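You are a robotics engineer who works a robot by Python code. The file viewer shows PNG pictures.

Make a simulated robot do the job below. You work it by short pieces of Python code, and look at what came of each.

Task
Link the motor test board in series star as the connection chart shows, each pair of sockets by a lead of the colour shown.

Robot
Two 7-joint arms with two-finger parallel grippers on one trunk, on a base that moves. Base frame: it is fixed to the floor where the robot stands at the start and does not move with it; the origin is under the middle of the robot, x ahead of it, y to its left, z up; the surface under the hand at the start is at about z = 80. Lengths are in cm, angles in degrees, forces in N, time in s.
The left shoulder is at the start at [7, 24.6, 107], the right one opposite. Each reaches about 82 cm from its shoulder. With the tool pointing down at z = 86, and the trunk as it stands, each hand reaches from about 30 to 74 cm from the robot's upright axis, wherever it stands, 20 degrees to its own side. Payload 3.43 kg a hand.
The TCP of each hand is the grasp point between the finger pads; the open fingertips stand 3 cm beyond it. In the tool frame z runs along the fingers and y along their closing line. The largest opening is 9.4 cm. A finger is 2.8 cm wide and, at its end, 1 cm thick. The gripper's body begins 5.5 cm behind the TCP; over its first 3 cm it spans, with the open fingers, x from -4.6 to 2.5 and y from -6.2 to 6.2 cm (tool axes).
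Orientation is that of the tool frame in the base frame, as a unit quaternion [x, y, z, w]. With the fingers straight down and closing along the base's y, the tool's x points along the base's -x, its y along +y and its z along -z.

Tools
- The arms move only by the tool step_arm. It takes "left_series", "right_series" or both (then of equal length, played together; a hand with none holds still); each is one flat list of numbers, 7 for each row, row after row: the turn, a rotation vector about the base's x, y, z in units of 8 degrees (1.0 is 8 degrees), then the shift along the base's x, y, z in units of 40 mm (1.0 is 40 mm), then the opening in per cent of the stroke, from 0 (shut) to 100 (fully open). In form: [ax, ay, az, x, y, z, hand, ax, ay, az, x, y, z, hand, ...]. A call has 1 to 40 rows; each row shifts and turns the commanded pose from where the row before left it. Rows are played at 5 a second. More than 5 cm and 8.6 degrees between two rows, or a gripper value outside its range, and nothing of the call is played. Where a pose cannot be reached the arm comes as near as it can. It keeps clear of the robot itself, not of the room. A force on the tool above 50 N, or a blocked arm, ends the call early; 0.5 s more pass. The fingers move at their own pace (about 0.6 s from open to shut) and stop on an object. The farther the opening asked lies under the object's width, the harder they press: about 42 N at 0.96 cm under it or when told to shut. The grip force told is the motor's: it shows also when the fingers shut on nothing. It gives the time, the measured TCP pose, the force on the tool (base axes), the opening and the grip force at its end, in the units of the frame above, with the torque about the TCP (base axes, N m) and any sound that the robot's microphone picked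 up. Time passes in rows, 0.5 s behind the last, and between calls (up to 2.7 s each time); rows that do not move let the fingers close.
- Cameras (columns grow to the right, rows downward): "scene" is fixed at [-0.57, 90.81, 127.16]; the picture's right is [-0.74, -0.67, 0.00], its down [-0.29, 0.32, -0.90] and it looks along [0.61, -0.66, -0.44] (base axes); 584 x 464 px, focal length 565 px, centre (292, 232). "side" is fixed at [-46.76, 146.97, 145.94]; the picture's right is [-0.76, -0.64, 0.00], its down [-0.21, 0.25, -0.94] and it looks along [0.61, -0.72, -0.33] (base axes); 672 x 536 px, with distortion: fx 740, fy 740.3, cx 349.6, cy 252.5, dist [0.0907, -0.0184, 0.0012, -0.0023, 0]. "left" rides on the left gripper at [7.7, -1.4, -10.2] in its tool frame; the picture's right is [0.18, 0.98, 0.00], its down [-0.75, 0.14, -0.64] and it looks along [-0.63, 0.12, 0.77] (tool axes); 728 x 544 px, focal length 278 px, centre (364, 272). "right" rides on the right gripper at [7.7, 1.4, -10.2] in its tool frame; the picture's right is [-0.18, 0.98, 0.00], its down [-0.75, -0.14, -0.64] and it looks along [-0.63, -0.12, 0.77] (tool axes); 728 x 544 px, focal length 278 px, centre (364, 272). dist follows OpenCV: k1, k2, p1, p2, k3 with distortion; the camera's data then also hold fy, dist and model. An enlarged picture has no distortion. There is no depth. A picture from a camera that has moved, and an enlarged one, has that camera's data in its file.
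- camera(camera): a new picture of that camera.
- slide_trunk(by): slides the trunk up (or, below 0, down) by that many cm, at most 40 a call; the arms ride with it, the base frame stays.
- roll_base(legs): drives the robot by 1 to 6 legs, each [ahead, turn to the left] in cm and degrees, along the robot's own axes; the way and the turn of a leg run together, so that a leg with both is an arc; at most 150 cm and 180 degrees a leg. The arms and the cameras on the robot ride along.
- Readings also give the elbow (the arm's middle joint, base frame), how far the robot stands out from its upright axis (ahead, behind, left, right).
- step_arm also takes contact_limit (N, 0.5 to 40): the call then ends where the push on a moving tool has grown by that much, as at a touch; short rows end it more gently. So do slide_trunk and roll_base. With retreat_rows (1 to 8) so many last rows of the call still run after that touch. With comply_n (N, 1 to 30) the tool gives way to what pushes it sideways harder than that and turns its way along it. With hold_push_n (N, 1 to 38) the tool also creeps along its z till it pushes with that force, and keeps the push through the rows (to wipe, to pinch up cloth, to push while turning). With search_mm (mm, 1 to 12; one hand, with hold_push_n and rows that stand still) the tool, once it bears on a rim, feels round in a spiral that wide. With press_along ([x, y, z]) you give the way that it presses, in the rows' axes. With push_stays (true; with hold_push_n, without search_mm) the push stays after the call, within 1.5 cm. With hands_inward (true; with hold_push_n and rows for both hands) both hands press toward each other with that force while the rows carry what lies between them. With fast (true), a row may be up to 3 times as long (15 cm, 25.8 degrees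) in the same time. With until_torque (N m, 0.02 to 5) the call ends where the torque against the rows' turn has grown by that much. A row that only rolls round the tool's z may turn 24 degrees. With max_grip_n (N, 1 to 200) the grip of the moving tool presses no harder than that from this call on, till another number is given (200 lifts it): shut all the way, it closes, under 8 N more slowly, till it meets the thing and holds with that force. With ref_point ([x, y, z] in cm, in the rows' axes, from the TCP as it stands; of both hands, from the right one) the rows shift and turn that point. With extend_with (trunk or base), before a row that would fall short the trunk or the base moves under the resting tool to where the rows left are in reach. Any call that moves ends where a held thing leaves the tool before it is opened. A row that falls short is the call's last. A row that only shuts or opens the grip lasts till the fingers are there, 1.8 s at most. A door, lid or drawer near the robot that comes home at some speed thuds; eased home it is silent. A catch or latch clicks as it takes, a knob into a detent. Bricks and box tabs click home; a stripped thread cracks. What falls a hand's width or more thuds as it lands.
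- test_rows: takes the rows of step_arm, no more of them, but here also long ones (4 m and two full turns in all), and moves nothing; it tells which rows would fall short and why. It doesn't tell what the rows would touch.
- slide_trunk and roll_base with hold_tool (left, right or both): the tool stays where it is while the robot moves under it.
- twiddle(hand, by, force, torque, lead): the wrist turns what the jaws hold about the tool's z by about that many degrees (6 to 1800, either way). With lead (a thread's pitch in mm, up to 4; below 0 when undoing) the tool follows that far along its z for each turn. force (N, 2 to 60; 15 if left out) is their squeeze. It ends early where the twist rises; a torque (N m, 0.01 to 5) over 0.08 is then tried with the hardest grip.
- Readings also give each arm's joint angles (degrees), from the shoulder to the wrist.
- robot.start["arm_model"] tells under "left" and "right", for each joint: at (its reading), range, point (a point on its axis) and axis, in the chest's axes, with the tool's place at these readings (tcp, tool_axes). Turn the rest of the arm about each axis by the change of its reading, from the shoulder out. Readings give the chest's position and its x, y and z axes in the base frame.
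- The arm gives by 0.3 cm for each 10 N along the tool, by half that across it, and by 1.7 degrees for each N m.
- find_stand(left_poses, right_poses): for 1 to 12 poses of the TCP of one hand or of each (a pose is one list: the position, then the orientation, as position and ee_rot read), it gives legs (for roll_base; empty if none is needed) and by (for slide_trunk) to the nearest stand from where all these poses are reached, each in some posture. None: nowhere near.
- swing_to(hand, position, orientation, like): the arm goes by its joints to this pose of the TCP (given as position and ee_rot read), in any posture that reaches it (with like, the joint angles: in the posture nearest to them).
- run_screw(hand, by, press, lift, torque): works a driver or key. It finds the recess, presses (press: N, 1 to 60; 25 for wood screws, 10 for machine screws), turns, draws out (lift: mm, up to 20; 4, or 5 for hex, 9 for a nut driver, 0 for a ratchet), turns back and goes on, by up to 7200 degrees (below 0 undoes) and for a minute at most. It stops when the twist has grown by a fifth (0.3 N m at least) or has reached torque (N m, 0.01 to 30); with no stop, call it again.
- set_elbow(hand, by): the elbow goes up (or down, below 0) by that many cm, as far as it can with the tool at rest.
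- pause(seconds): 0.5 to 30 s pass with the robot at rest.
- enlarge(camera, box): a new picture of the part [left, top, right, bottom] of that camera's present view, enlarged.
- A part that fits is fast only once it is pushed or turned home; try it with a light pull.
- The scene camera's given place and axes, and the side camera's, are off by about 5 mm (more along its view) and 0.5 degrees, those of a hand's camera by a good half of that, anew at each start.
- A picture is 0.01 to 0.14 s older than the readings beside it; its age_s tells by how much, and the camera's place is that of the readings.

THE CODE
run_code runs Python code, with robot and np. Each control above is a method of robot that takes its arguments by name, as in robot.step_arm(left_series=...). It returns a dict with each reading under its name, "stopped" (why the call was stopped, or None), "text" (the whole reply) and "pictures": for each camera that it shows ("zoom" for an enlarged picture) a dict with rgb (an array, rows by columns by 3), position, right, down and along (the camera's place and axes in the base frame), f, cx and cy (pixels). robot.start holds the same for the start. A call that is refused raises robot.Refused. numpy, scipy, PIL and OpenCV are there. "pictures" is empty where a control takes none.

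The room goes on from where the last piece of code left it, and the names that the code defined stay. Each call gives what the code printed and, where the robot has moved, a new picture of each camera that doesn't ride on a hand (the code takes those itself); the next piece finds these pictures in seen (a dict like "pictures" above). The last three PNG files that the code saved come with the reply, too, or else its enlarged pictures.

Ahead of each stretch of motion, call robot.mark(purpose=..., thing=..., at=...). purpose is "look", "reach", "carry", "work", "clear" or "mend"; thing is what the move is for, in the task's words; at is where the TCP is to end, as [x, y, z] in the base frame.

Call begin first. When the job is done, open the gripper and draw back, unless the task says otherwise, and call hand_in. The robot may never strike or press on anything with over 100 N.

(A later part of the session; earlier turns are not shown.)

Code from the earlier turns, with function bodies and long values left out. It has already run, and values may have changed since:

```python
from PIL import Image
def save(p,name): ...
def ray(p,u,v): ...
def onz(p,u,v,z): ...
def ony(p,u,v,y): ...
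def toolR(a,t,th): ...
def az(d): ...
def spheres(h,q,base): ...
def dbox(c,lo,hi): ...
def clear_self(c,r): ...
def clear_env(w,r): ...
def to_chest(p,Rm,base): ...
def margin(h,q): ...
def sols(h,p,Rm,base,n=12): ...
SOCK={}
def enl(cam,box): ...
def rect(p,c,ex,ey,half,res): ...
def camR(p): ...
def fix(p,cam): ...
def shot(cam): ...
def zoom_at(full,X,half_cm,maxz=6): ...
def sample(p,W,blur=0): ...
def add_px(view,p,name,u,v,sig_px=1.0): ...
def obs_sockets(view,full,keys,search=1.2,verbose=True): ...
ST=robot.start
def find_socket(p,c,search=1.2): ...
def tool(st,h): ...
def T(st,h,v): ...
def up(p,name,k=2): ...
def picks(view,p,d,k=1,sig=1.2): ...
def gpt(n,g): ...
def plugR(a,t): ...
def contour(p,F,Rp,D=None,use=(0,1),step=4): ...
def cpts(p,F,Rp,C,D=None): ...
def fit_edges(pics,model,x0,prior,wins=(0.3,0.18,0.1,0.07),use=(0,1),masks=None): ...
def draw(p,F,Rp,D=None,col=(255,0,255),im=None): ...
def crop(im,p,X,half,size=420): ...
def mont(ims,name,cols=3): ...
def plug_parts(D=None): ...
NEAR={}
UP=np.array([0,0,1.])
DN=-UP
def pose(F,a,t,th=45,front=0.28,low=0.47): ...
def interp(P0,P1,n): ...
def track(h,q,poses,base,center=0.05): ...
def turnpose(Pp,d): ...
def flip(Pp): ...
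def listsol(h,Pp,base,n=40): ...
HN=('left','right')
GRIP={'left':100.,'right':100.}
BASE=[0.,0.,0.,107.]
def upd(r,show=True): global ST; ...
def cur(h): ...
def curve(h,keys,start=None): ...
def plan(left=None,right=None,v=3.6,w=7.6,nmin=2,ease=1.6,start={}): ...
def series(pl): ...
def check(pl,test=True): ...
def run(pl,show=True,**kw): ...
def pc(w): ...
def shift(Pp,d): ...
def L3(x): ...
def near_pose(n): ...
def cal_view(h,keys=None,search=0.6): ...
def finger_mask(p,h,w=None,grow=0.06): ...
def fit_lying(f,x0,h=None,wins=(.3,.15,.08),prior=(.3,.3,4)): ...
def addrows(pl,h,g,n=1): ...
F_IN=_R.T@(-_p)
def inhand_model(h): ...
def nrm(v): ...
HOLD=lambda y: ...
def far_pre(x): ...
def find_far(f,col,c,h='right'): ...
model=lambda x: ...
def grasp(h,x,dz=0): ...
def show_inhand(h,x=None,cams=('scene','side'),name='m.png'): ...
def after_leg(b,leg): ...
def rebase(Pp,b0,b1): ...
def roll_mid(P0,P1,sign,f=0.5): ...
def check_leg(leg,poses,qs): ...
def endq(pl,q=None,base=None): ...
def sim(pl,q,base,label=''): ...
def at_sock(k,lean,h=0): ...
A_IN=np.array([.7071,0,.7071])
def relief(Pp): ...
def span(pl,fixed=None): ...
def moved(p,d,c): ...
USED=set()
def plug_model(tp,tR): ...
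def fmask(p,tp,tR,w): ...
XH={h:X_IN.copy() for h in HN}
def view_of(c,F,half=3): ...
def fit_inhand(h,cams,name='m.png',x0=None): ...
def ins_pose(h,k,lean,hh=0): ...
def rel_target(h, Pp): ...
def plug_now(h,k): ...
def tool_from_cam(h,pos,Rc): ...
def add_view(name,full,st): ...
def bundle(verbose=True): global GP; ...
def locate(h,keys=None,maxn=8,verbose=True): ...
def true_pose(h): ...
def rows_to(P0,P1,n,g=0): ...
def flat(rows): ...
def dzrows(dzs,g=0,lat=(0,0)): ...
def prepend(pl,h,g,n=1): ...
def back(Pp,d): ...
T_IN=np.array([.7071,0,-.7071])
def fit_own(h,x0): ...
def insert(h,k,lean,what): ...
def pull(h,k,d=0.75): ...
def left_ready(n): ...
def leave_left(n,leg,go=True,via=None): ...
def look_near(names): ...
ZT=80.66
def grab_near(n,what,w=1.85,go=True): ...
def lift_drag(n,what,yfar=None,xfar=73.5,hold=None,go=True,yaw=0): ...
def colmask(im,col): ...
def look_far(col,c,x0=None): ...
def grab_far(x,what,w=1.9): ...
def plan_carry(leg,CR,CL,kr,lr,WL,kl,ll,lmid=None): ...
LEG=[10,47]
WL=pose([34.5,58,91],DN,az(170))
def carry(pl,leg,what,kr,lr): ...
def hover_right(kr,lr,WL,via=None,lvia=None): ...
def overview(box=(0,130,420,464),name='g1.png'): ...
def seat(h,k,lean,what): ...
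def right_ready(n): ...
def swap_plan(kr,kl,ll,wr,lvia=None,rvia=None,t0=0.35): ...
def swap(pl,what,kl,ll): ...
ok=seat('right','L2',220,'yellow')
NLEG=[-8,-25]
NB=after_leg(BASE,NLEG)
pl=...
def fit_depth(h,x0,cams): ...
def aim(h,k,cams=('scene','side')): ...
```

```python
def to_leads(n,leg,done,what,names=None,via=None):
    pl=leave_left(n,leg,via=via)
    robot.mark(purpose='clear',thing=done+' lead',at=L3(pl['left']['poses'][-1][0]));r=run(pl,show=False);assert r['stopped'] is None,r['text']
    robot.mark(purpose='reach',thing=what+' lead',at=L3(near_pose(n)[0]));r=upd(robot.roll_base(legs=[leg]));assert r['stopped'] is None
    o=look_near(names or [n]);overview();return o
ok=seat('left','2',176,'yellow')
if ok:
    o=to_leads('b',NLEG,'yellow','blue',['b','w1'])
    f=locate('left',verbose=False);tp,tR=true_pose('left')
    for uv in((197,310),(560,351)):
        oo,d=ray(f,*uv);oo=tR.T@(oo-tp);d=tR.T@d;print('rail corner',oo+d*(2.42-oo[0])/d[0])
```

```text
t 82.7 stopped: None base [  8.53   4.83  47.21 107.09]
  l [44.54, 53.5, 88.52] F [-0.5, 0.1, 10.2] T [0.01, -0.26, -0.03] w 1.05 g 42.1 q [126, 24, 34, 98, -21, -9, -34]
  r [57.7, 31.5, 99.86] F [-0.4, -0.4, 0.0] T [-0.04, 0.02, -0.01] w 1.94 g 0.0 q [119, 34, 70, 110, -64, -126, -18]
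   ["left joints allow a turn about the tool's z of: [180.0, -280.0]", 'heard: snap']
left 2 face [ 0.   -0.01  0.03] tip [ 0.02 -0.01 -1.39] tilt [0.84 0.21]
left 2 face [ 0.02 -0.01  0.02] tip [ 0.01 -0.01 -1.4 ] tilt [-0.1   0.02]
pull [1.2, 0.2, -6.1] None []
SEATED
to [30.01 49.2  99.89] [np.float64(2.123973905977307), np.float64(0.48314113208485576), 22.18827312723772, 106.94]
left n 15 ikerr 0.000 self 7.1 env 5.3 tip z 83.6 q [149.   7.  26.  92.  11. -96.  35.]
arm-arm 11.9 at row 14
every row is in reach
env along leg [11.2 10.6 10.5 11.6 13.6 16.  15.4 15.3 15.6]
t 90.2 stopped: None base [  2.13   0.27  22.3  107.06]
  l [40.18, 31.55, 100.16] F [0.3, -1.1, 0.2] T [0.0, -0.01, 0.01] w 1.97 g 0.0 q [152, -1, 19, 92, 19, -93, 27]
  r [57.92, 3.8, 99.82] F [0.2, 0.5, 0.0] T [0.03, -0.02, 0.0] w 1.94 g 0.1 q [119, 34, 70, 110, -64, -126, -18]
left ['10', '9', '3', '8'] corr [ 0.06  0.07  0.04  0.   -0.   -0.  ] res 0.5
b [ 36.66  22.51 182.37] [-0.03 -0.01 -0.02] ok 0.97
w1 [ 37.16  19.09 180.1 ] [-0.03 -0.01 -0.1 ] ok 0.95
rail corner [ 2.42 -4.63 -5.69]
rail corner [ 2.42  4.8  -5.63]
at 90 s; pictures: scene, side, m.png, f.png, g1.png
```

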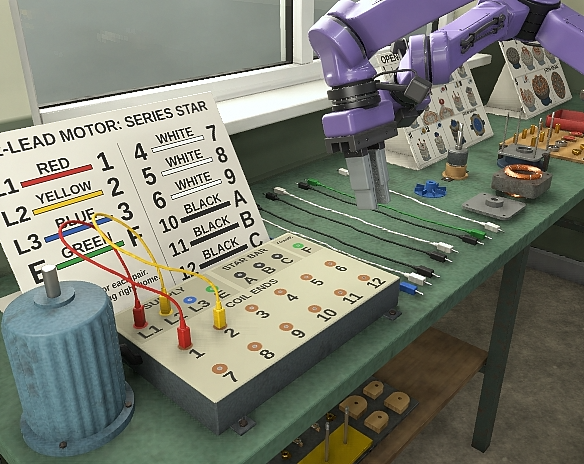

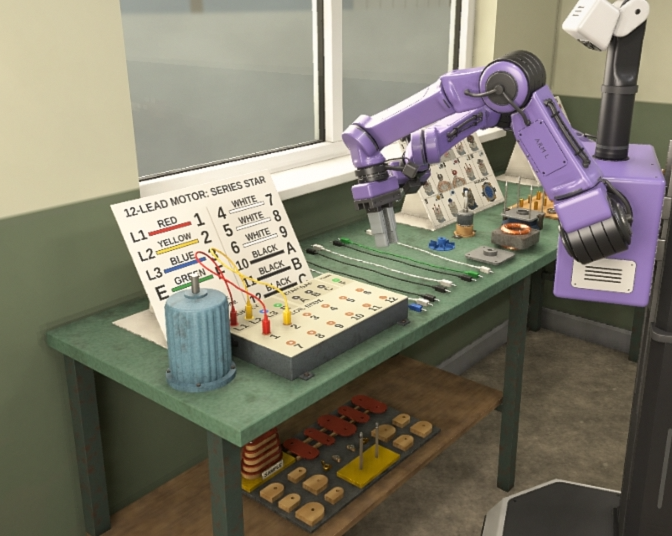

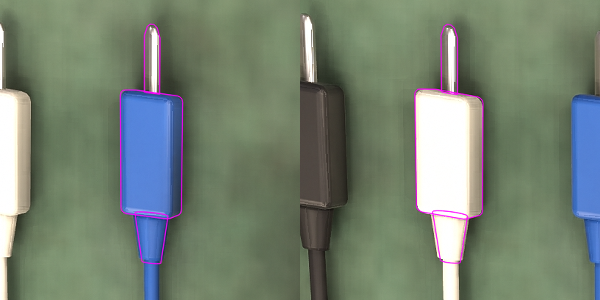

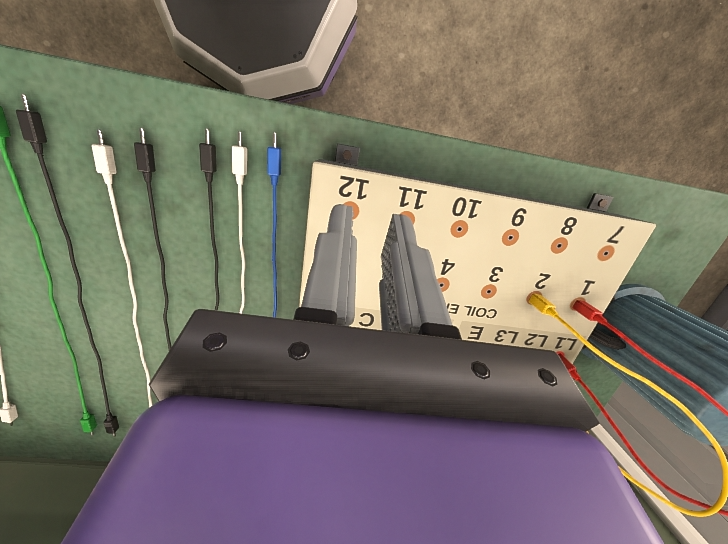

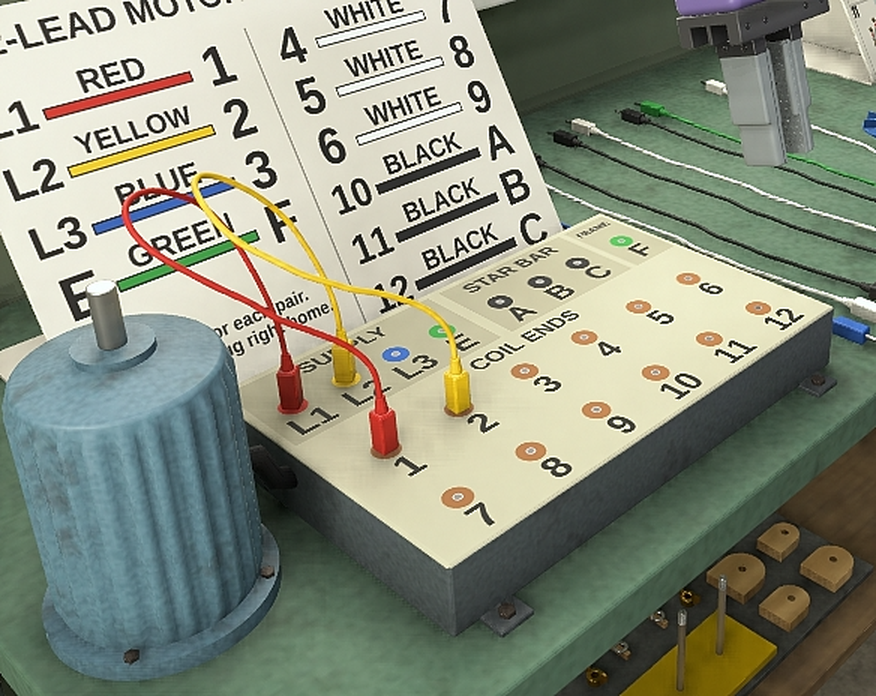

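```python
def seat(h,k,lean,what):
    r,fc=insert(h,k,lean,what)
    ok=r['stopped'] is None and fc[2]<0.15 and 'snap' in r['text']
    if ok:
        d=float(np.clip((0.05 if h=='left' else 0.057)*(r[h+'_contact_force'][2]+2.8),0.45,0.75))
        r=robot.step_arm(**{h+'_series':flat(dzrows([d*.55,d*.45,0,0]))});upd(r,False);locate(h,verbose=False);fc,_=plug_now(h,k);print('pull',r[h+'_contact_force'],r['stopped'],[l for l in r['text'].split('\n') if 'heard' in l])
        ok=fc[2]<0.15
    if ok: USED.add(k)
    print('SEATED' if ok else 'NOT SEATED');return ok
print('board edge',onz(f,311,200,85.05),onz(f,301,290,85.05))
x=o['b'];NEAR['b']=np.array([x[0],x[1]+0.1,179.0])
G=near_pose('b');print('rail corner',G[0]+G[1]@[-2.42,4.75,-5.6],G[0]+G[1]@[-2.42,4.75,-7.5])
r=grab_near('b','blue',2.0)
```

```text
board edge [40.44 27.09 85.05] [50.15 26.96 85.05]
rail corner [45.8  27.2  85.55] [47.14 27.18 86.89]
left n 12 ikerr 0.000 self 4.1 env 0.9 tip z 80.2 q [ 110.   -7.   35.   67.   16. -118.   58.]
arm-arm 6.3 at row 5
every row is in reach
t 93.3 stopped: None base [  2.3    0.36  22.29 106.79]
  l [40.14, 22.6, 83.21] F [0.5, -0.5, -0.3] T [0.0, -0.03, -0.06] w 1.06 g 42.5 q [114, -12, 27, 68, 24, -116, 51]
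  r [57.95, 3.84, 99.8] F [-0.7, 0.4, 0.3] T [-0.01, -0.01, -0.03] w 1.94 g 0.0 q [119, 34, 70, 110, -64, -126, -18]
   ["left joints allow a turn about the tool's z of: [280.0, -50.0]"]
left ['12', '11', '5'] corr [ 0.05  0.16  0.02 -0.04 -0.03  0.09] res 0.6
left own [ 0.53  0.06  4.26 45.    1.52] ok 0.81 s -0.01 t 0.00
off [ 0.02  0.07 -0.05]
at 93 s; pictures: scene, side, m.png
```

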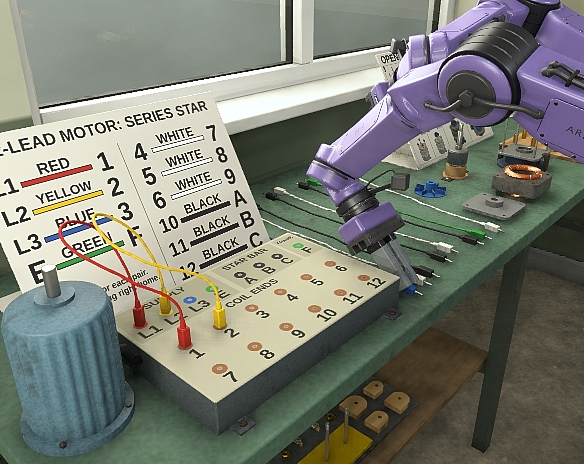

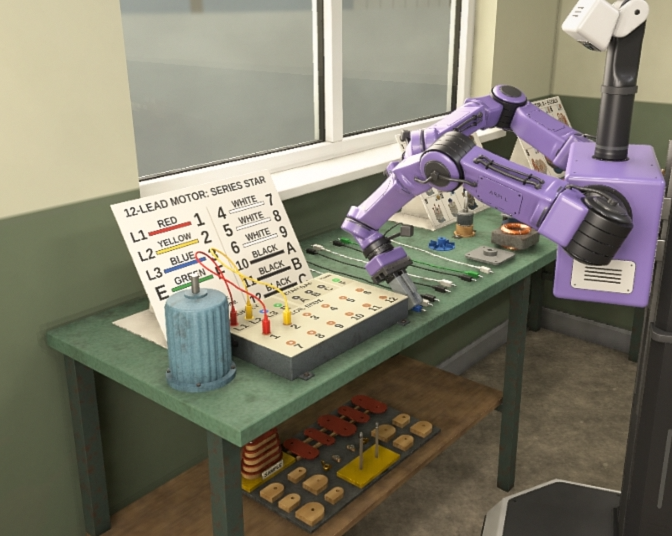

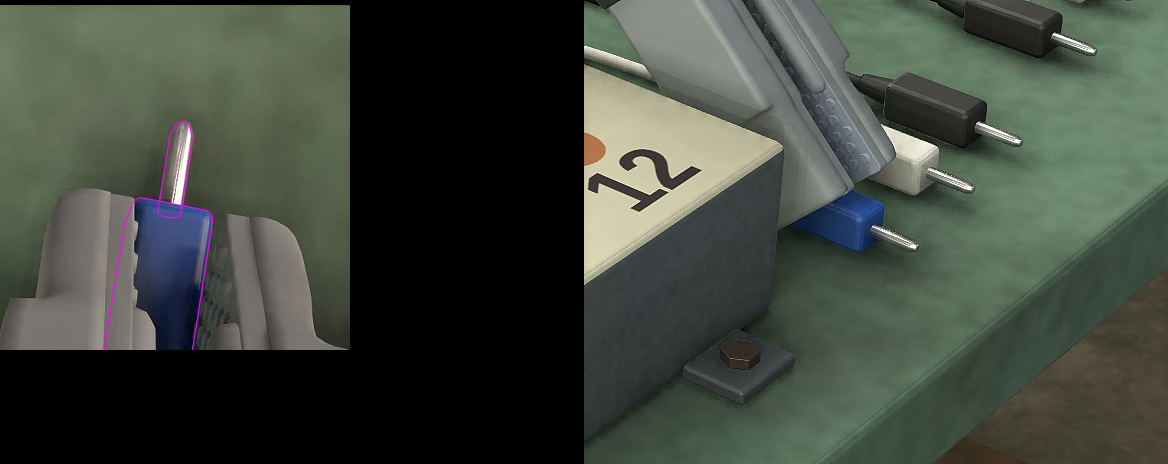

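```python
xf=lift_drag('b','blue',yfar=23.5,xfar=70.8,hold=pose([31.2,22.3,88],nrm([-.7,0,-.7]),nrm([-.6,.4,.6])))
G=pose([xf[0],xf[1],ZT],az(xf[2]),UP);print('rail',[G[0]+G[1]@np.array(v) for v in([-2.42,-4.75,-5.6],[2.42,-4.75,-5.6],[-2.5,-4.75,-8])])
f=shot('right');save(f,'f.png')
```

```text
left n 15 ikerr 0.000 self 4.2 env 1.7 tip z 81.0 q [138.  42.  47. 126. -29. -67.  35.]
right n 15 ikerr 0.000 self 7.3 env 4.1 tip z 85.7 q [102.   4.  66.  75. -92. -90. -52.]
arm-arm 5.9 at row 5
every row is in reach
t 96.8 stopped: None base [  2.3    0.38  22.29 106.8 ]
  l [31.98, 23.47, 92.21] F [-0.1, -0.9, -0.7] T [-0.01, -0.01, -0.02] w 1.08 g 42.3 q [151, 28, 33, 126, -13, -56, 17]
  r [62.05, 23.54, 88.9] F [-0.3, -0.7, 0.9] T [-0.04, -0.02, -0.04] w 1.94 g 0.0 q [95, 7, 76, 75, -97, -98, -52]
   ["left joints allow a turn about the tool's z of: [280.0, -210.0]", "right joints allow a turn about the tool's z of: [230.0, -120.0]"]
far [71.07 23.95  3.72] [71.07 23.99  3.54] ok 0.88
rail [array([61.73, 28.17, 85.55]), array([65.14, 28.38, 88.97]), array([59.98, 28.06, 87.19])]
at 97 s; pictures: scene, side, m.png, f.png
```

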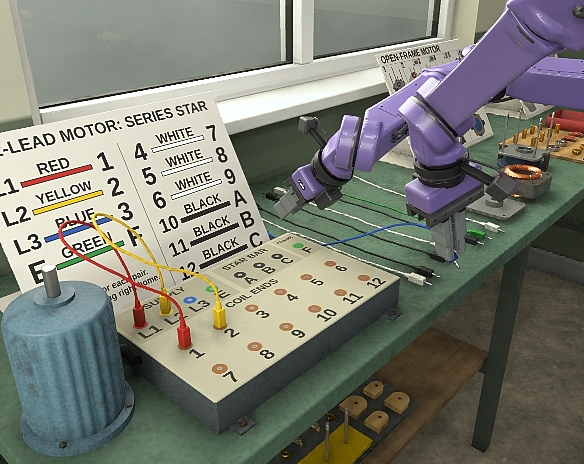

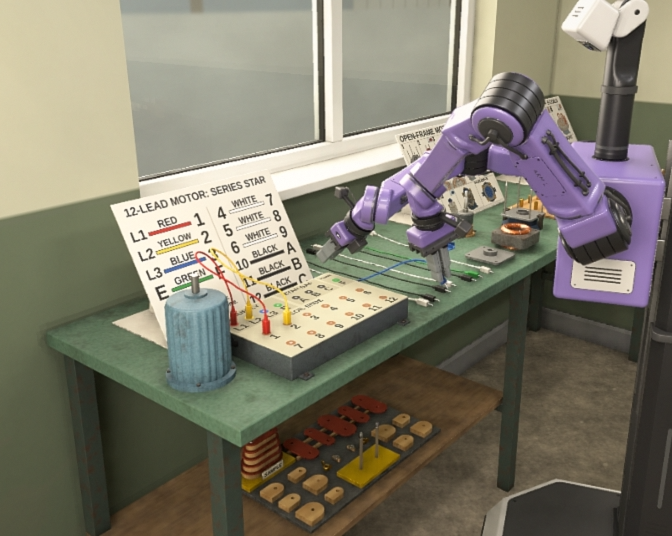

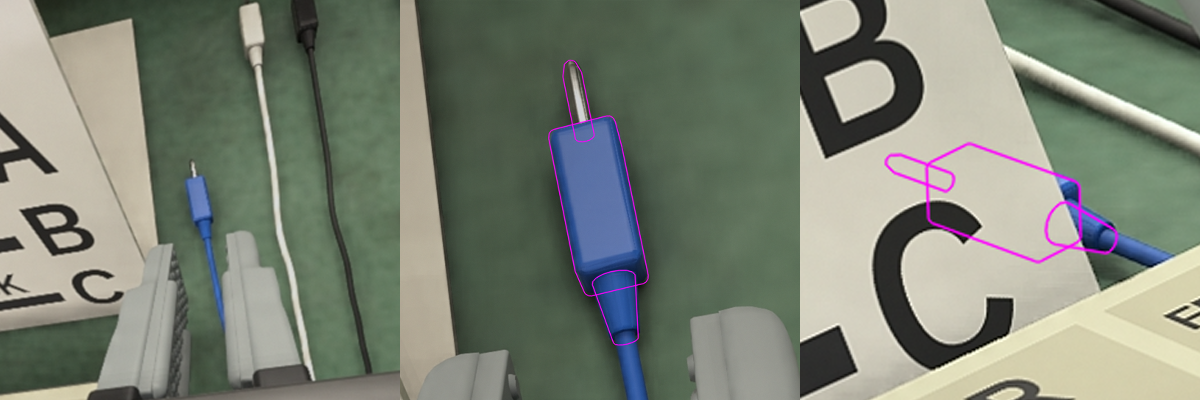

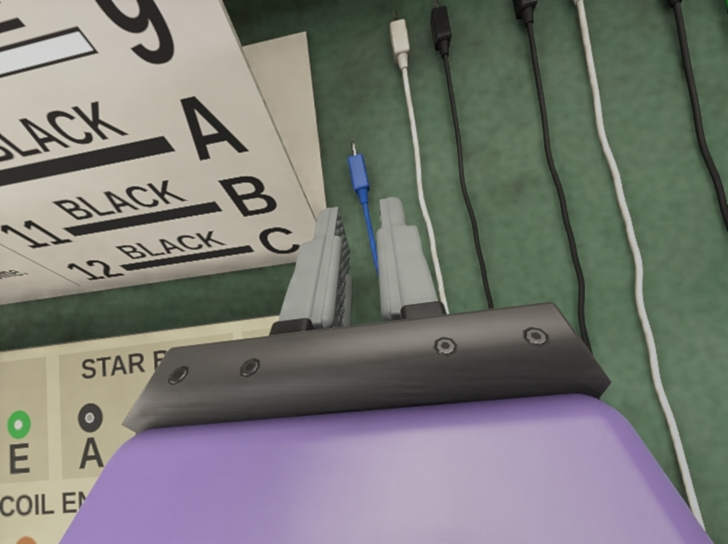

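```python
e1=onz(f,307,33,80.3);e2=onz(f,323,200,80.3);print(e1,e2,ony(f,228,0,e2[1]),ony(f,310,205,e2[1]),onz(f,0,304,80.3),onz(f,280,262,80.3))
assert e2[1]>26.8
r=grab_far(xf,'blue')
LEG=[5,23];CR=pose([50,46,96],DN,az(222));CL=pose([31,52,96],DN,az(165));WL=pose([34.5,53,91],DN,az(165))
pl=plan_carry(LEG,CR,CL,'L3',220,WL,'3',170)
```

```text
[82.74 26.58 80.3 ] [68.33 26.97 80.3 ] [72.22 26.97 92.08] [66.67 26.97 84.15] [64.08 57.47 80.3 ] [63.97 31.03 80.3 ]
right n 9 ikerr 0.000 self 7.2 env 1.6 tip z 80.2 q [  92.    3.   68.   61. -103.  -78.  -66.]
arm-arm 7.6 at row 0
every row is in reach
t 99.2 stopped: None base [  2.23   0.35  22.29 106.99]
  l [31.98, 23.47, 92.21] F [-0.3, -0.6, -0.7] T [0.01, -0.02, 0.01] w 1.08 g 41.9 q [151, 28, 33, 126, -13, -56, 17]
  r [67.53, 23.85, 83.2] F [-0.1, -0.3, 0.0] T [0.02, 0.0, 0.01] w 1.07 g 42.0 q [89, 4, 73, 61, -107, -80, -66]
   ["right joints allow a turn about the tool's z of: [260.0, -100.0]"]
right own [ 0.58 -0.05  4.31 45.   -2.3 ] ok 0.78 s 0.06 t -0.00
off [-0.11  0.07 -0.03]
stand [  6.4   3.1  45.3 107. ]
now-frame targets [56.66 21.92 99.39] [41.93 37.35 99.39]
left n 23 ikerr 0.000 self 11.8 env 11.2 tip z 87.5 q [124.  71.  62. 116. -47. -55. -10.]
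right n 23 ikerr 0.000 self 7.4 env 1.7 tip z 81.2 q [115.  18.  73.  97. -88. -87. 114.]
arm-arm 9.8 at row 5
every row is in reach
span [34. 30. 28. 26. 24. 22. 21. 20.] max 34.2
env along leg [12.9 12.7 13.2 13.9 13.6 13.5 13.5 13.5 13.5]
hover l n 5 ikerr 0.000 self 17.1 env 13.5 q [115.  64.  62. 111. -51. -46. -15.] elb [-14.  53. 112.]
hover r n 5 ikerr 0.000 self 8.1 env 5.0 q [103.   8.  68.  76. -98. -75. 107.] elb [ 50.  10. 112.]
hover arm-arm 9.8 at row 4
ins r n 3 ikerr 0.000 self 8.0 env 2.6 q [ 101.    8.   66.   75. -101.  -73.  108.] elb [ 50.  10. 111.]
ins arm-arm 9.2 at row 2
left l n 10 ikerr 0.000 self 13.0 env 5.8 q [110.  36.  57.  98. -69. -26.   6.] elb [  0.  53. 114.]
left r n 10 ikerr 0.000 self 7.9 env 3.2 q [123.  52.  66. 123. -93. -84. 106.] elb [ 56. -11. 117.]
left arm-arm 7.9 at row 1
at 99 s; pictures: scene, side, m.png
```

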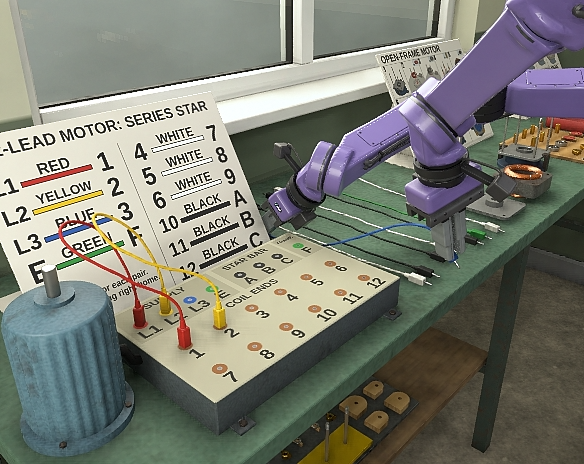

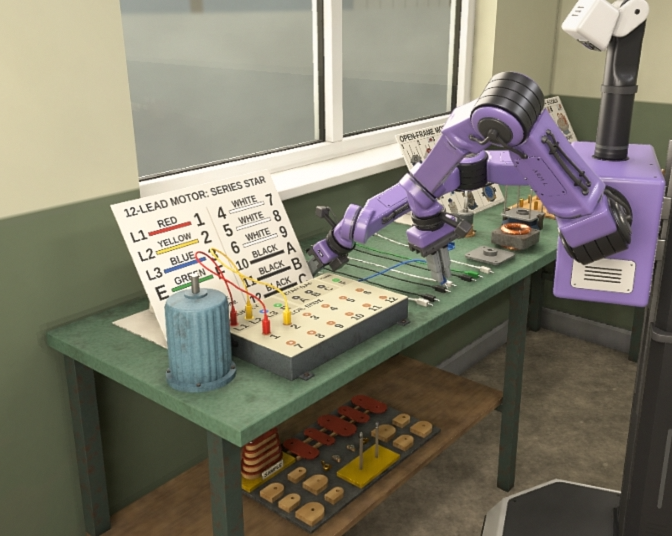

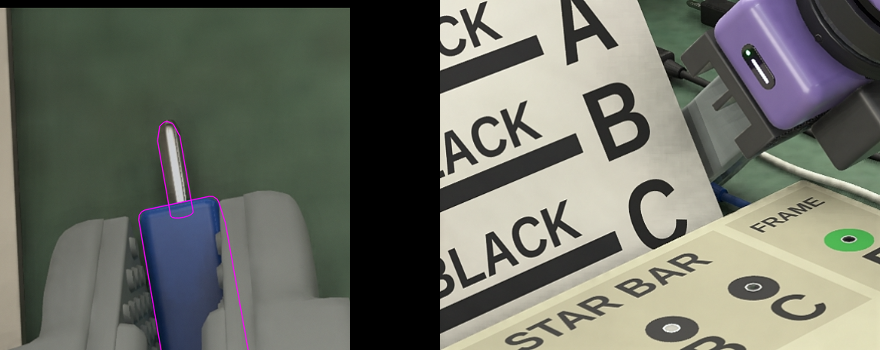

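```python
def clean(h): s=(XH[h][:3]-F_IN)@A_IN;XH[h]=np.r_[F_IN+s*A_IN,45,0]
def hover_right(kr,lr,WL,via=None,lvia=None):
    for h in HN: clean(h)
    locate('right',maxn=5);XH['right'],_=fit_own('right',XH['right']);H=ins_pose('right',kr,lr,2.4)
    pl=plan(left=([(0.5,lvia)] if lvia else [])+[(1,WL)],right=([(0.45,via)] if via else [])+[(0.75,shift(H,1.0*az(lr)+[0,0,2.2])),(1,H)],v=2.8,start={'right':true_pose('right')});check(pl);assert span(pl)<33
    r=run(pl);assert r['stopped'] is None;return r
carry(pl,LEG,'blue','L3',220)
hover_right('L3',220,WL)
aim('right','L3')
```

```text
t 106.5 stopped: None base [  6.41   3.25  45.16 107.14]
  l [28.62, 52.67, 99.32] F [0.7, -0.2, -1.1] T [-0.01, -0.01, 0.0] w 1.08 g 42.3 q [150, 62, 32, 117, -34, -43, -24]
  r [48.3, 44.07, 99.4] F [0.3, 0.2, 0.0] T [-0.01, -0.02, 0.0] w 1.05 g 42.0 q [100, 20, 88, 97, -93, -101, 114]
right ['A', 'E', 'B', 'L3'] corr [-0.02 -0.05 -0.04  0.05  0.04 -0.01] res 0.4
right own [ 0.57 -0.03  4.31 45.   -1.57] ok 0.91 s 0.06 t -0.00
left n 6 ikerr 0.000 self 16.4 env 13.5 tip z 89.4 q [132.  58.  41. 111. -39. -37. -26.]
right n 6 ikerr 0.000 self 8.8 env 5.1 tip z 85.9 q [  94.   12.   80.   77. -105.  -81.  105.]
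arm-arm 10.1 at row 5
every row is in reach
span [20. 21.] max 20.9
t 108.4 stopped: None base [  6.41   3.17  45.14 107.47]
  l [32.02, 53.67, 94.36] F [0.1, 0.3, 0.3] T [0.01, -0.01, 0.01] w 1.08 g 42.0 q [136, 56, 36, 111, -34, -34, -31]
  r [53.21, 50.23, 90.85] F [-0.3, 0.1, -0.3] T [-0.03, 0.01, -0.05] w 1.05 g 42.1 q [90, 12, 85, 77, -108, -84, 104]
   ["left joints allow a turn about the tool's z of: [160.0, -280.0]", "right joints allow a turn about the tool's z of: [70.0, -280.0]"]
right ['L3', 'E', 'A'] corr [ 0.06 -0.07  0.04  0.04  0.03  0.01] res 0.3
right own [ 0.58 -0.03  4.31 45.   -1.59] ok 0.89 s 0.07 t -0.00
   scene dt 0.04 ds -0.04 ok 0.78
   side dt 0.00 ds -0.03 ok 0.67
right L3 face [ 0.07 -0.09  2.39] tip [ 0.06 -0.09  0.97] tilt [-0.23 -0.09]
at 109 s; pictures: scene, side, m.png
```

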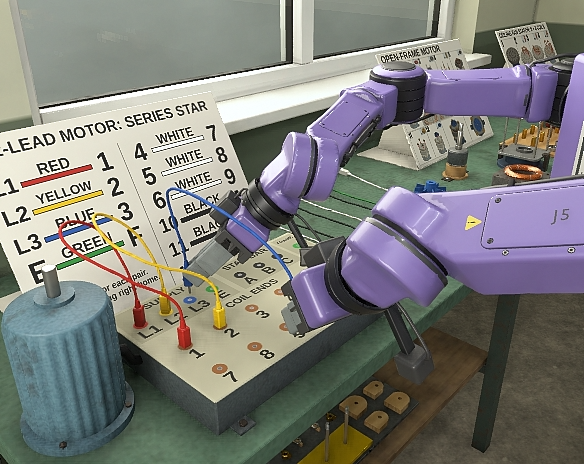

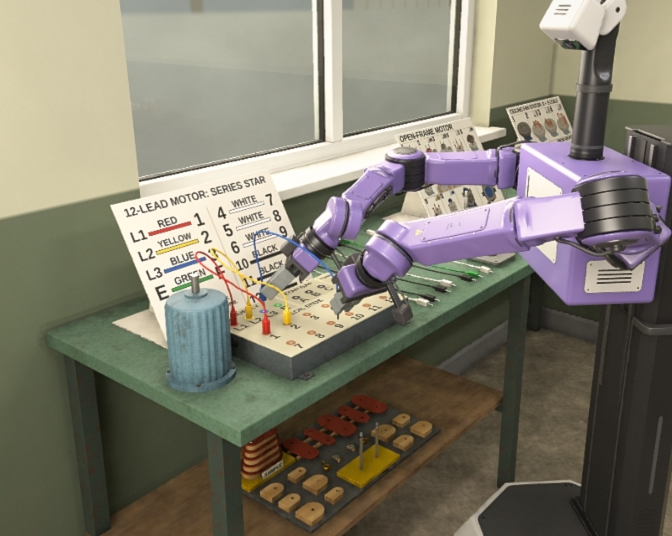

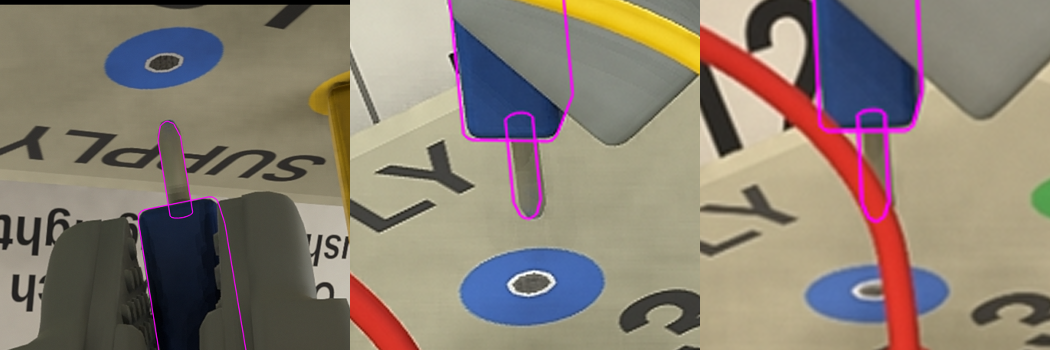

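```python
ok=seat('right','L3',220,'blue')
NLEG=[-6,-51];NB=after_leg(BASE,NLEG);print(np.round(NB,1))
if ok:
    locate('left',verbose=False);XH['left'],_=fit_own('left',XH['left'])
    pl=swap_plan('L3','3',168,rebase(right_ready('g'),NB,BASE));swap(pl,'blue','3',168);aim('left','3');print(ST['right_elbow'])
```

```text
t 111.5 stopped: None base [  6.31   3.21  45.14 107.43]
  l [31.89, 53.52, 94.4] F [1.2, -0.2, 0.8] T [0.0, 0.0, -0.03] w 1.08 g 42.2 q [136, 56, 36, 111, -34, -34, -31]
  r [53.13, 50.21, 88.39] F [2.2, 0.8, 8.9] T [0.2, -0.31, -0.05] w 1.05 g 42.1 q [89, 12, 82, 76, -112, -82, 106]
   ["right joints allow a turn about the tool's z of: [70.0, -280.0]", 'heard: snap']
right L3 face [0.05 0.02 0.06] tip [ 0.07  0.03 -1.36] tilt [0.82 0.68]
right L3 face [0.06 0.02 0.04] tip [ 0.07  0.02 -1.38] tilt [0.19 0.  ]
pull [1.4, 0.2, -1.5] None []
SEATED
[  1.1   1.3  -5.9 107. ]
left own [ 0.53  0.03  4.27 45.    0.56] ok 0.85 s 0.01 t 0.00
right to [60.28 32.84 99.64]
left n 27 ikerr 0.000 self 12.4 env 7.6 tip z 85.8 q [119.  32.  48.  98. -47. -23. -11.]
right n 27 ikerr 0.000 self 8.8 env 2.7 tip z 83.6 q [116.  40.  71. 109. -89. -95. -61.]
arm-arm 8.7 at row 3
every row is in reach
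max span 21.3
t 118.7 stopped: None base [  6.39   3.14  45.14 107.14]
  l [44.58, 48.3, 90.77] F [0.2, -0.2, 0.0] T [-0.03, -0.01, -0.03] w 1.08 g 41.3 q [124, 28, 42, 98, -32, -19, -24]
  r [60.08, 32.98, 99.82] F [0.1, 0.4, -0.8] T [-0.02, -0.01, 0.0] w 2.0 g 0.0 q [102, 42, 86, 109, -92, -106, -61]
   ["left joints allow a turn about the tool's z of: [180.0, -270.0]", "right joints allow a turn about the tool's z of: [230.0, -110.0]"]
left ['3', '9', '8', '4', '10', 'A', '5', '11'] corr [-0.01  0.03  0.01  0.   -0.01 -0.08] res 1.1
left own [ 0.53  0.02  4.26 45.    0.48] ok 0.87 s -0.01 t 0.00
   scene dt 0.14 ds -0.02 ok 1.00
   side dt 0.12 ds -0.03 ok 0.93
left 3 face [-0.07 -0.06  2.41] tip [-0.07 -0.06  0.99] tilt [-0.02  0.05]
[57.26, -5.22, 112.2]
at 119 s; pictures: scene, side, m.png
```

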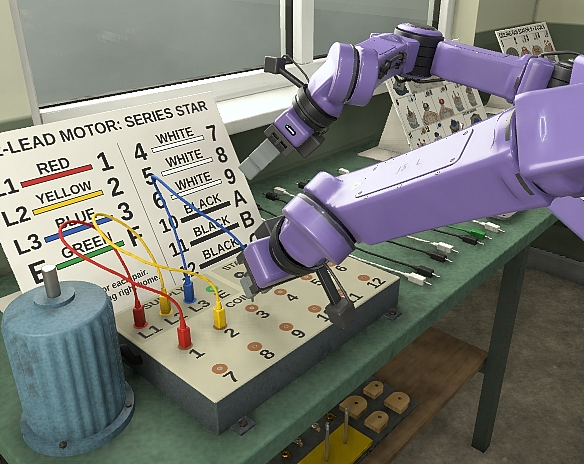

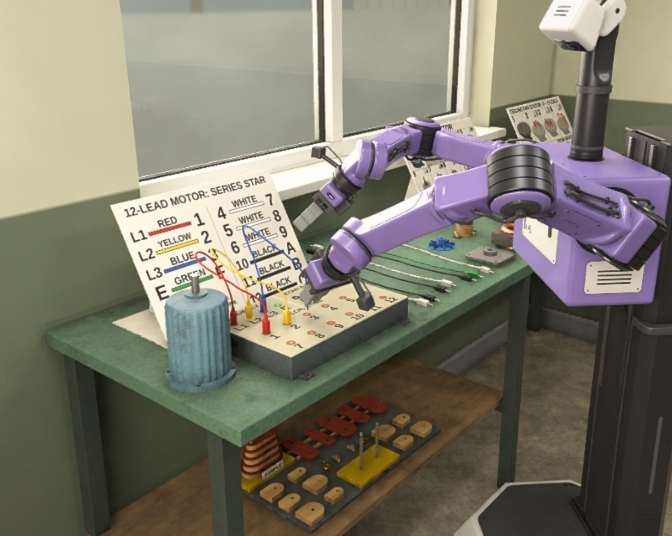

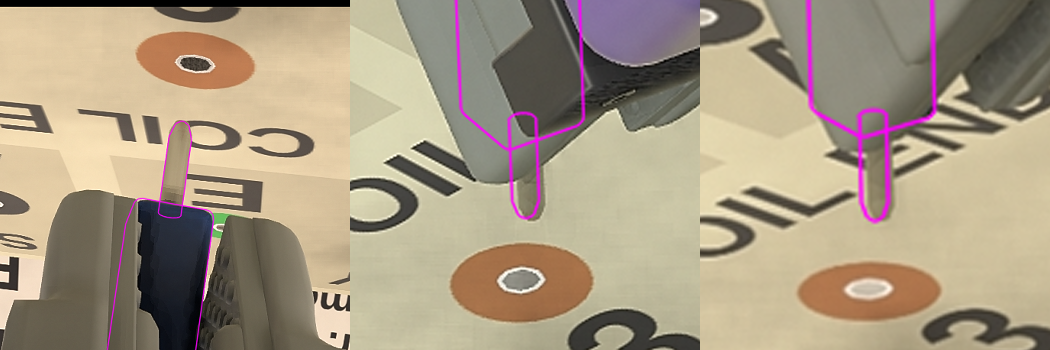

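```python
def aim(h,k,cams=('scene','side')):
    locate(h);XH[h],im=fit_own(h,XH[h].copy());out,ims=fit_depth(h,XH[h],cams);good=[d for d,ok in out if ok>0.8]
    if good and np.ptp(good)<0.07 and abs(np.mean(good))<0.2:
        XH[h][:3]+=T_IN*np.mean(good)*(0.85 if len(good)>1 else 0.6);XH[h],im=fit_own(h,XH[h].copy())
    mont([im]+ims,'m.png',4);return plug_now(h,k)
aim('left','3')
ok=seat('left','3',168,'blue')
if ok: o=to_leads('g',NLEG,'blue','green',['w2','k3','g','w3'])
```

```text
left ['3', '9', '8', '4', '10', 'A', '5', '11'] corr [-0.    0.03  0.01 -0.   -0.   -0.08] res 0.2
left own [ 0.54  0.02  4.27 45.    0.49] ok 0.88 s 0.01 t 0.00
   scene dt 0.15 ds -0.03 ok 1.00
   side dt 0.13 ds -0.03 ok 0.93
left own [ 0.6   0.    4.16 45.    0.71] ok 0.91 s -0.03 t 0.12
left 3 face [-0.18 -0.05  2.44] tip [-0.18 -0.04  1.02] tilt [0.01 0.27]
t 122.2 stopped: None base [  6.33   3.22  45.14 107.24]
  l [44.89, 48.14, 88.42] F [1.0, 2.1, 9.2] T [0.01, -0.34, 0.07] w 1.08 g 41.4 q [120, 28, 41, 97, -34, -15, -26]
  r [60.02, 32.94, 99.68] F [0.9, -0.9, -0.5] T [0.0, 0.0, -0.02] w 2.0 g 0.0 q [102, 42, 86, 109, -92, -106, -61]
   ["left joints allow a turn about the tool's z of: [180.0, -280.0]", 'heard: snap']
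left 3 face [-0.   -0.    0.04] tip [ 0.02  0.   -1.38] tilt [0.76 0.19]
left 3 face [ 0.   -0.    0.05] tip [ 0.01  0.   -1.37] tilt [0.07 0.15]
pull [2.4, 1.0, -1.3] None []
SEATED
to [28.21 37.26 99.89] [np.float64(0.8934243989751449), np.float64(1.31025217764527), -5.870353428422092, 107.3]
left n 17 ikerr 0.000 self 8.4 env 5.8 tip z 83.4 q [153.  13.  37. 106.   9. -86.  71.]
arm-arm 11.5 at row 16
every row is in reach
env along leg [ 9.3  7.1  9.  11.9 11.6 11.6 11.6  9.5  4.1]
t 130.3 stopped: None base [  0.96   1.2   -6.04 107.  ]
  l [41.09, 5.86, 99.94] F [0.2, 0.9, -0.4] T [0.02, 0.02, 0.02] w 1.97 g 0.0 q [161, 3, 27, 107, 22, -84, 57]
  r [57.77, -21.98, 99.75] F [0.6, -0.9, -0.1] T [-0.05, -0.04, 0.01] w 2.0 g 0.1 q [103, 42, 86, 109, -91, -106, -61]
left ['12', '6', '11', '5'] corr [-0.01  0.06 -0.01 -0.07 -0.    0.01] res 0.4
w2 [ 39.39   5.97 179.98] [ 0.02 -0.04 -0.04] ok 1.00
k3 [ 37.56  -0.01 180.01] [ 0.04 -0.04  0.01] ok 0.92
g [ 37.53  -3.21 180.16] [-0.06  0.06  2.07] ok 0.97
w3 [ 36.96  -7.73 172.06] [-0.07  0.12  0.13] ok 0.93
at 130 s; pictures: scene, side, m.png, f.png, g1.png
```

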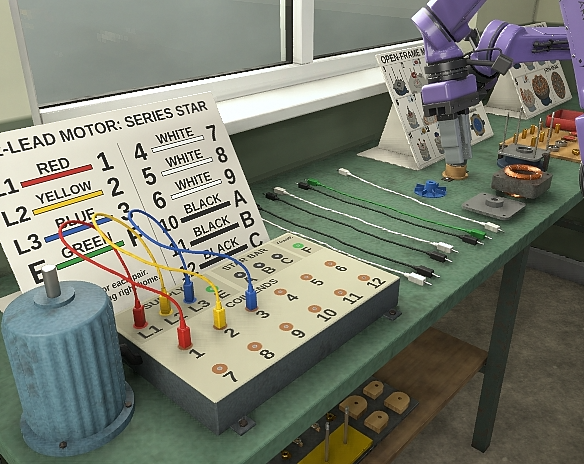

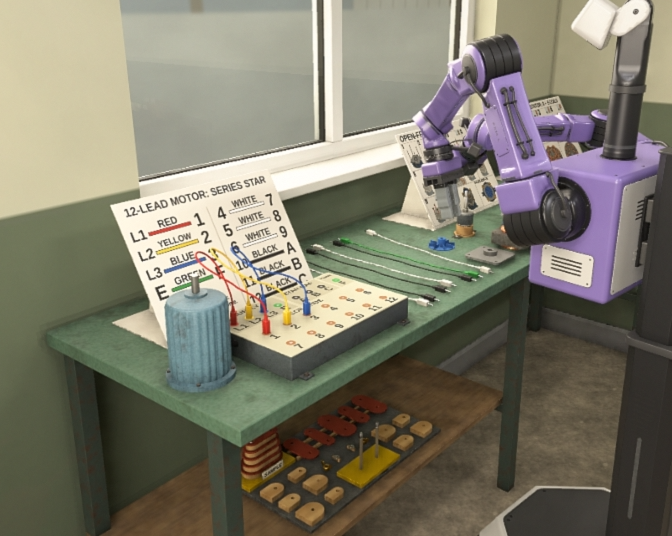

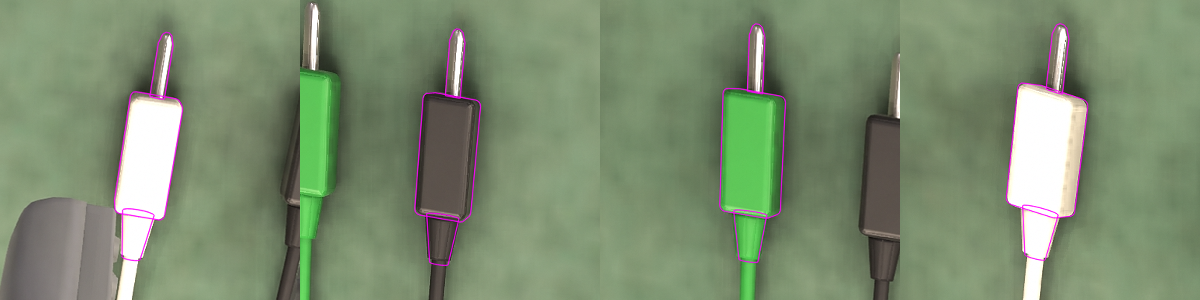

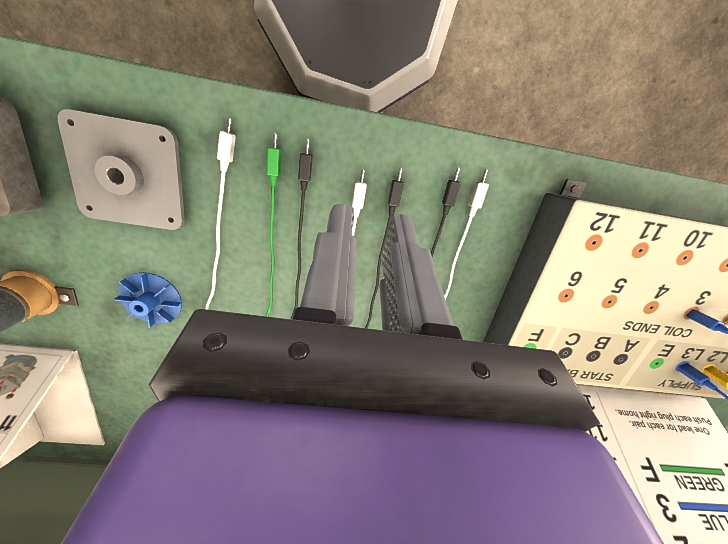

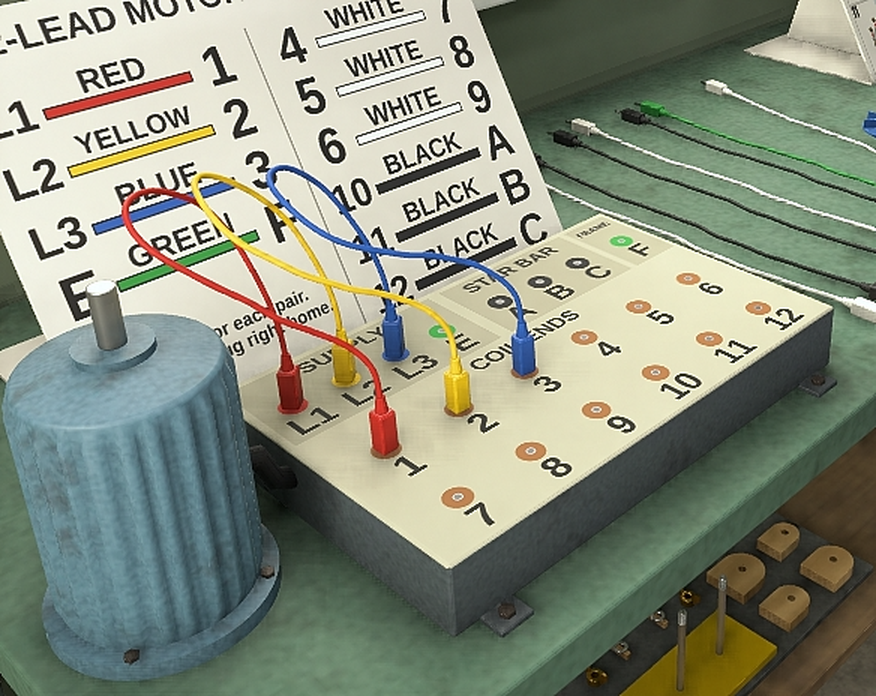

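```python
NEAR.update(o)
r=grab_near('g','green',1.9)
assert 0.95<ST['left_width']<1.2
xf=lift_drag('g','green');print(ST['right_elbow'])
```

```text
left n 12 ikerr 0.000 self 5.5 env 5.4 tip z 80.2 q [111.  -1.  40.  75.  19. -99.  74.]
arm-arm 6.4 at row 5
every row is in reach
t 133.4 stopped: None base [  0.99   1.22  -6.03 107.  ]
  l [40.86, -3.1, 83.33] F [-0.5, 0.6, 0.0] T [-0.04, 0.0, -0.01] w 1.09 g 41.9 q [118, -11, 28, 75, 35, -98, 63]
  r [57.79, -21.95, 99.72] F [-0.4, 0.1, 0.5] T [0.04, -0.01, -0.04] w 2.0 g 0.1 q [103, 43, 86, 109, -91, -106, -61]
   ["left joints allow a turn about the tool's z of: [320.0, -60.0]"]
left no sockets seen
left own [ 0.53  0.05  4.27 45.    1.33] ok 0.84 s 0.01 t -0.00
off [-0.01  0.02  0.01]
left n 15 ikerr 0.000 self 4.3 env 6.3 tip z 81.1 q [150.  16.  45. 128. -21. -38.  58.]
right n 15 ikerr 0.000 self 9.1 env 3.9 tip z 85.7 q [  96.   13.   74.   84. -108.  -72.  -80.]
arm-arm 6.1 at row 5
every row is in reach
t 137.0 stopped: None base [  0.87   1.19  -6.03 106.93]
  l [34.87, -1.73, 91.92] F [-0.5, -0.2, -0.5] T [0.01, 0.0, 0.0] w 1.07 g 42.1 q [161, 4, 37, 128, 11, -34, 29]
  r [64.51, -3.28, 88.76] F [0.7, -0.1, 0.6] T [-0.02, 0.0, 0.02] w 2.0 g 0.1 q [89, 15, 84, 84, -112, -78, -82]
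   ["left joints allow a turn about the tool's z of: [310.0, -160.0]", "right joints allow a turn about the tool's z of: [290.0, -90.0]"]
far [74.11 -3.04  0.79] [74.06 -3.13  0.12] ok 0.58
[33.4, -31.42, 106.3]
at 137 s; pictures: scene, side, m.png
```

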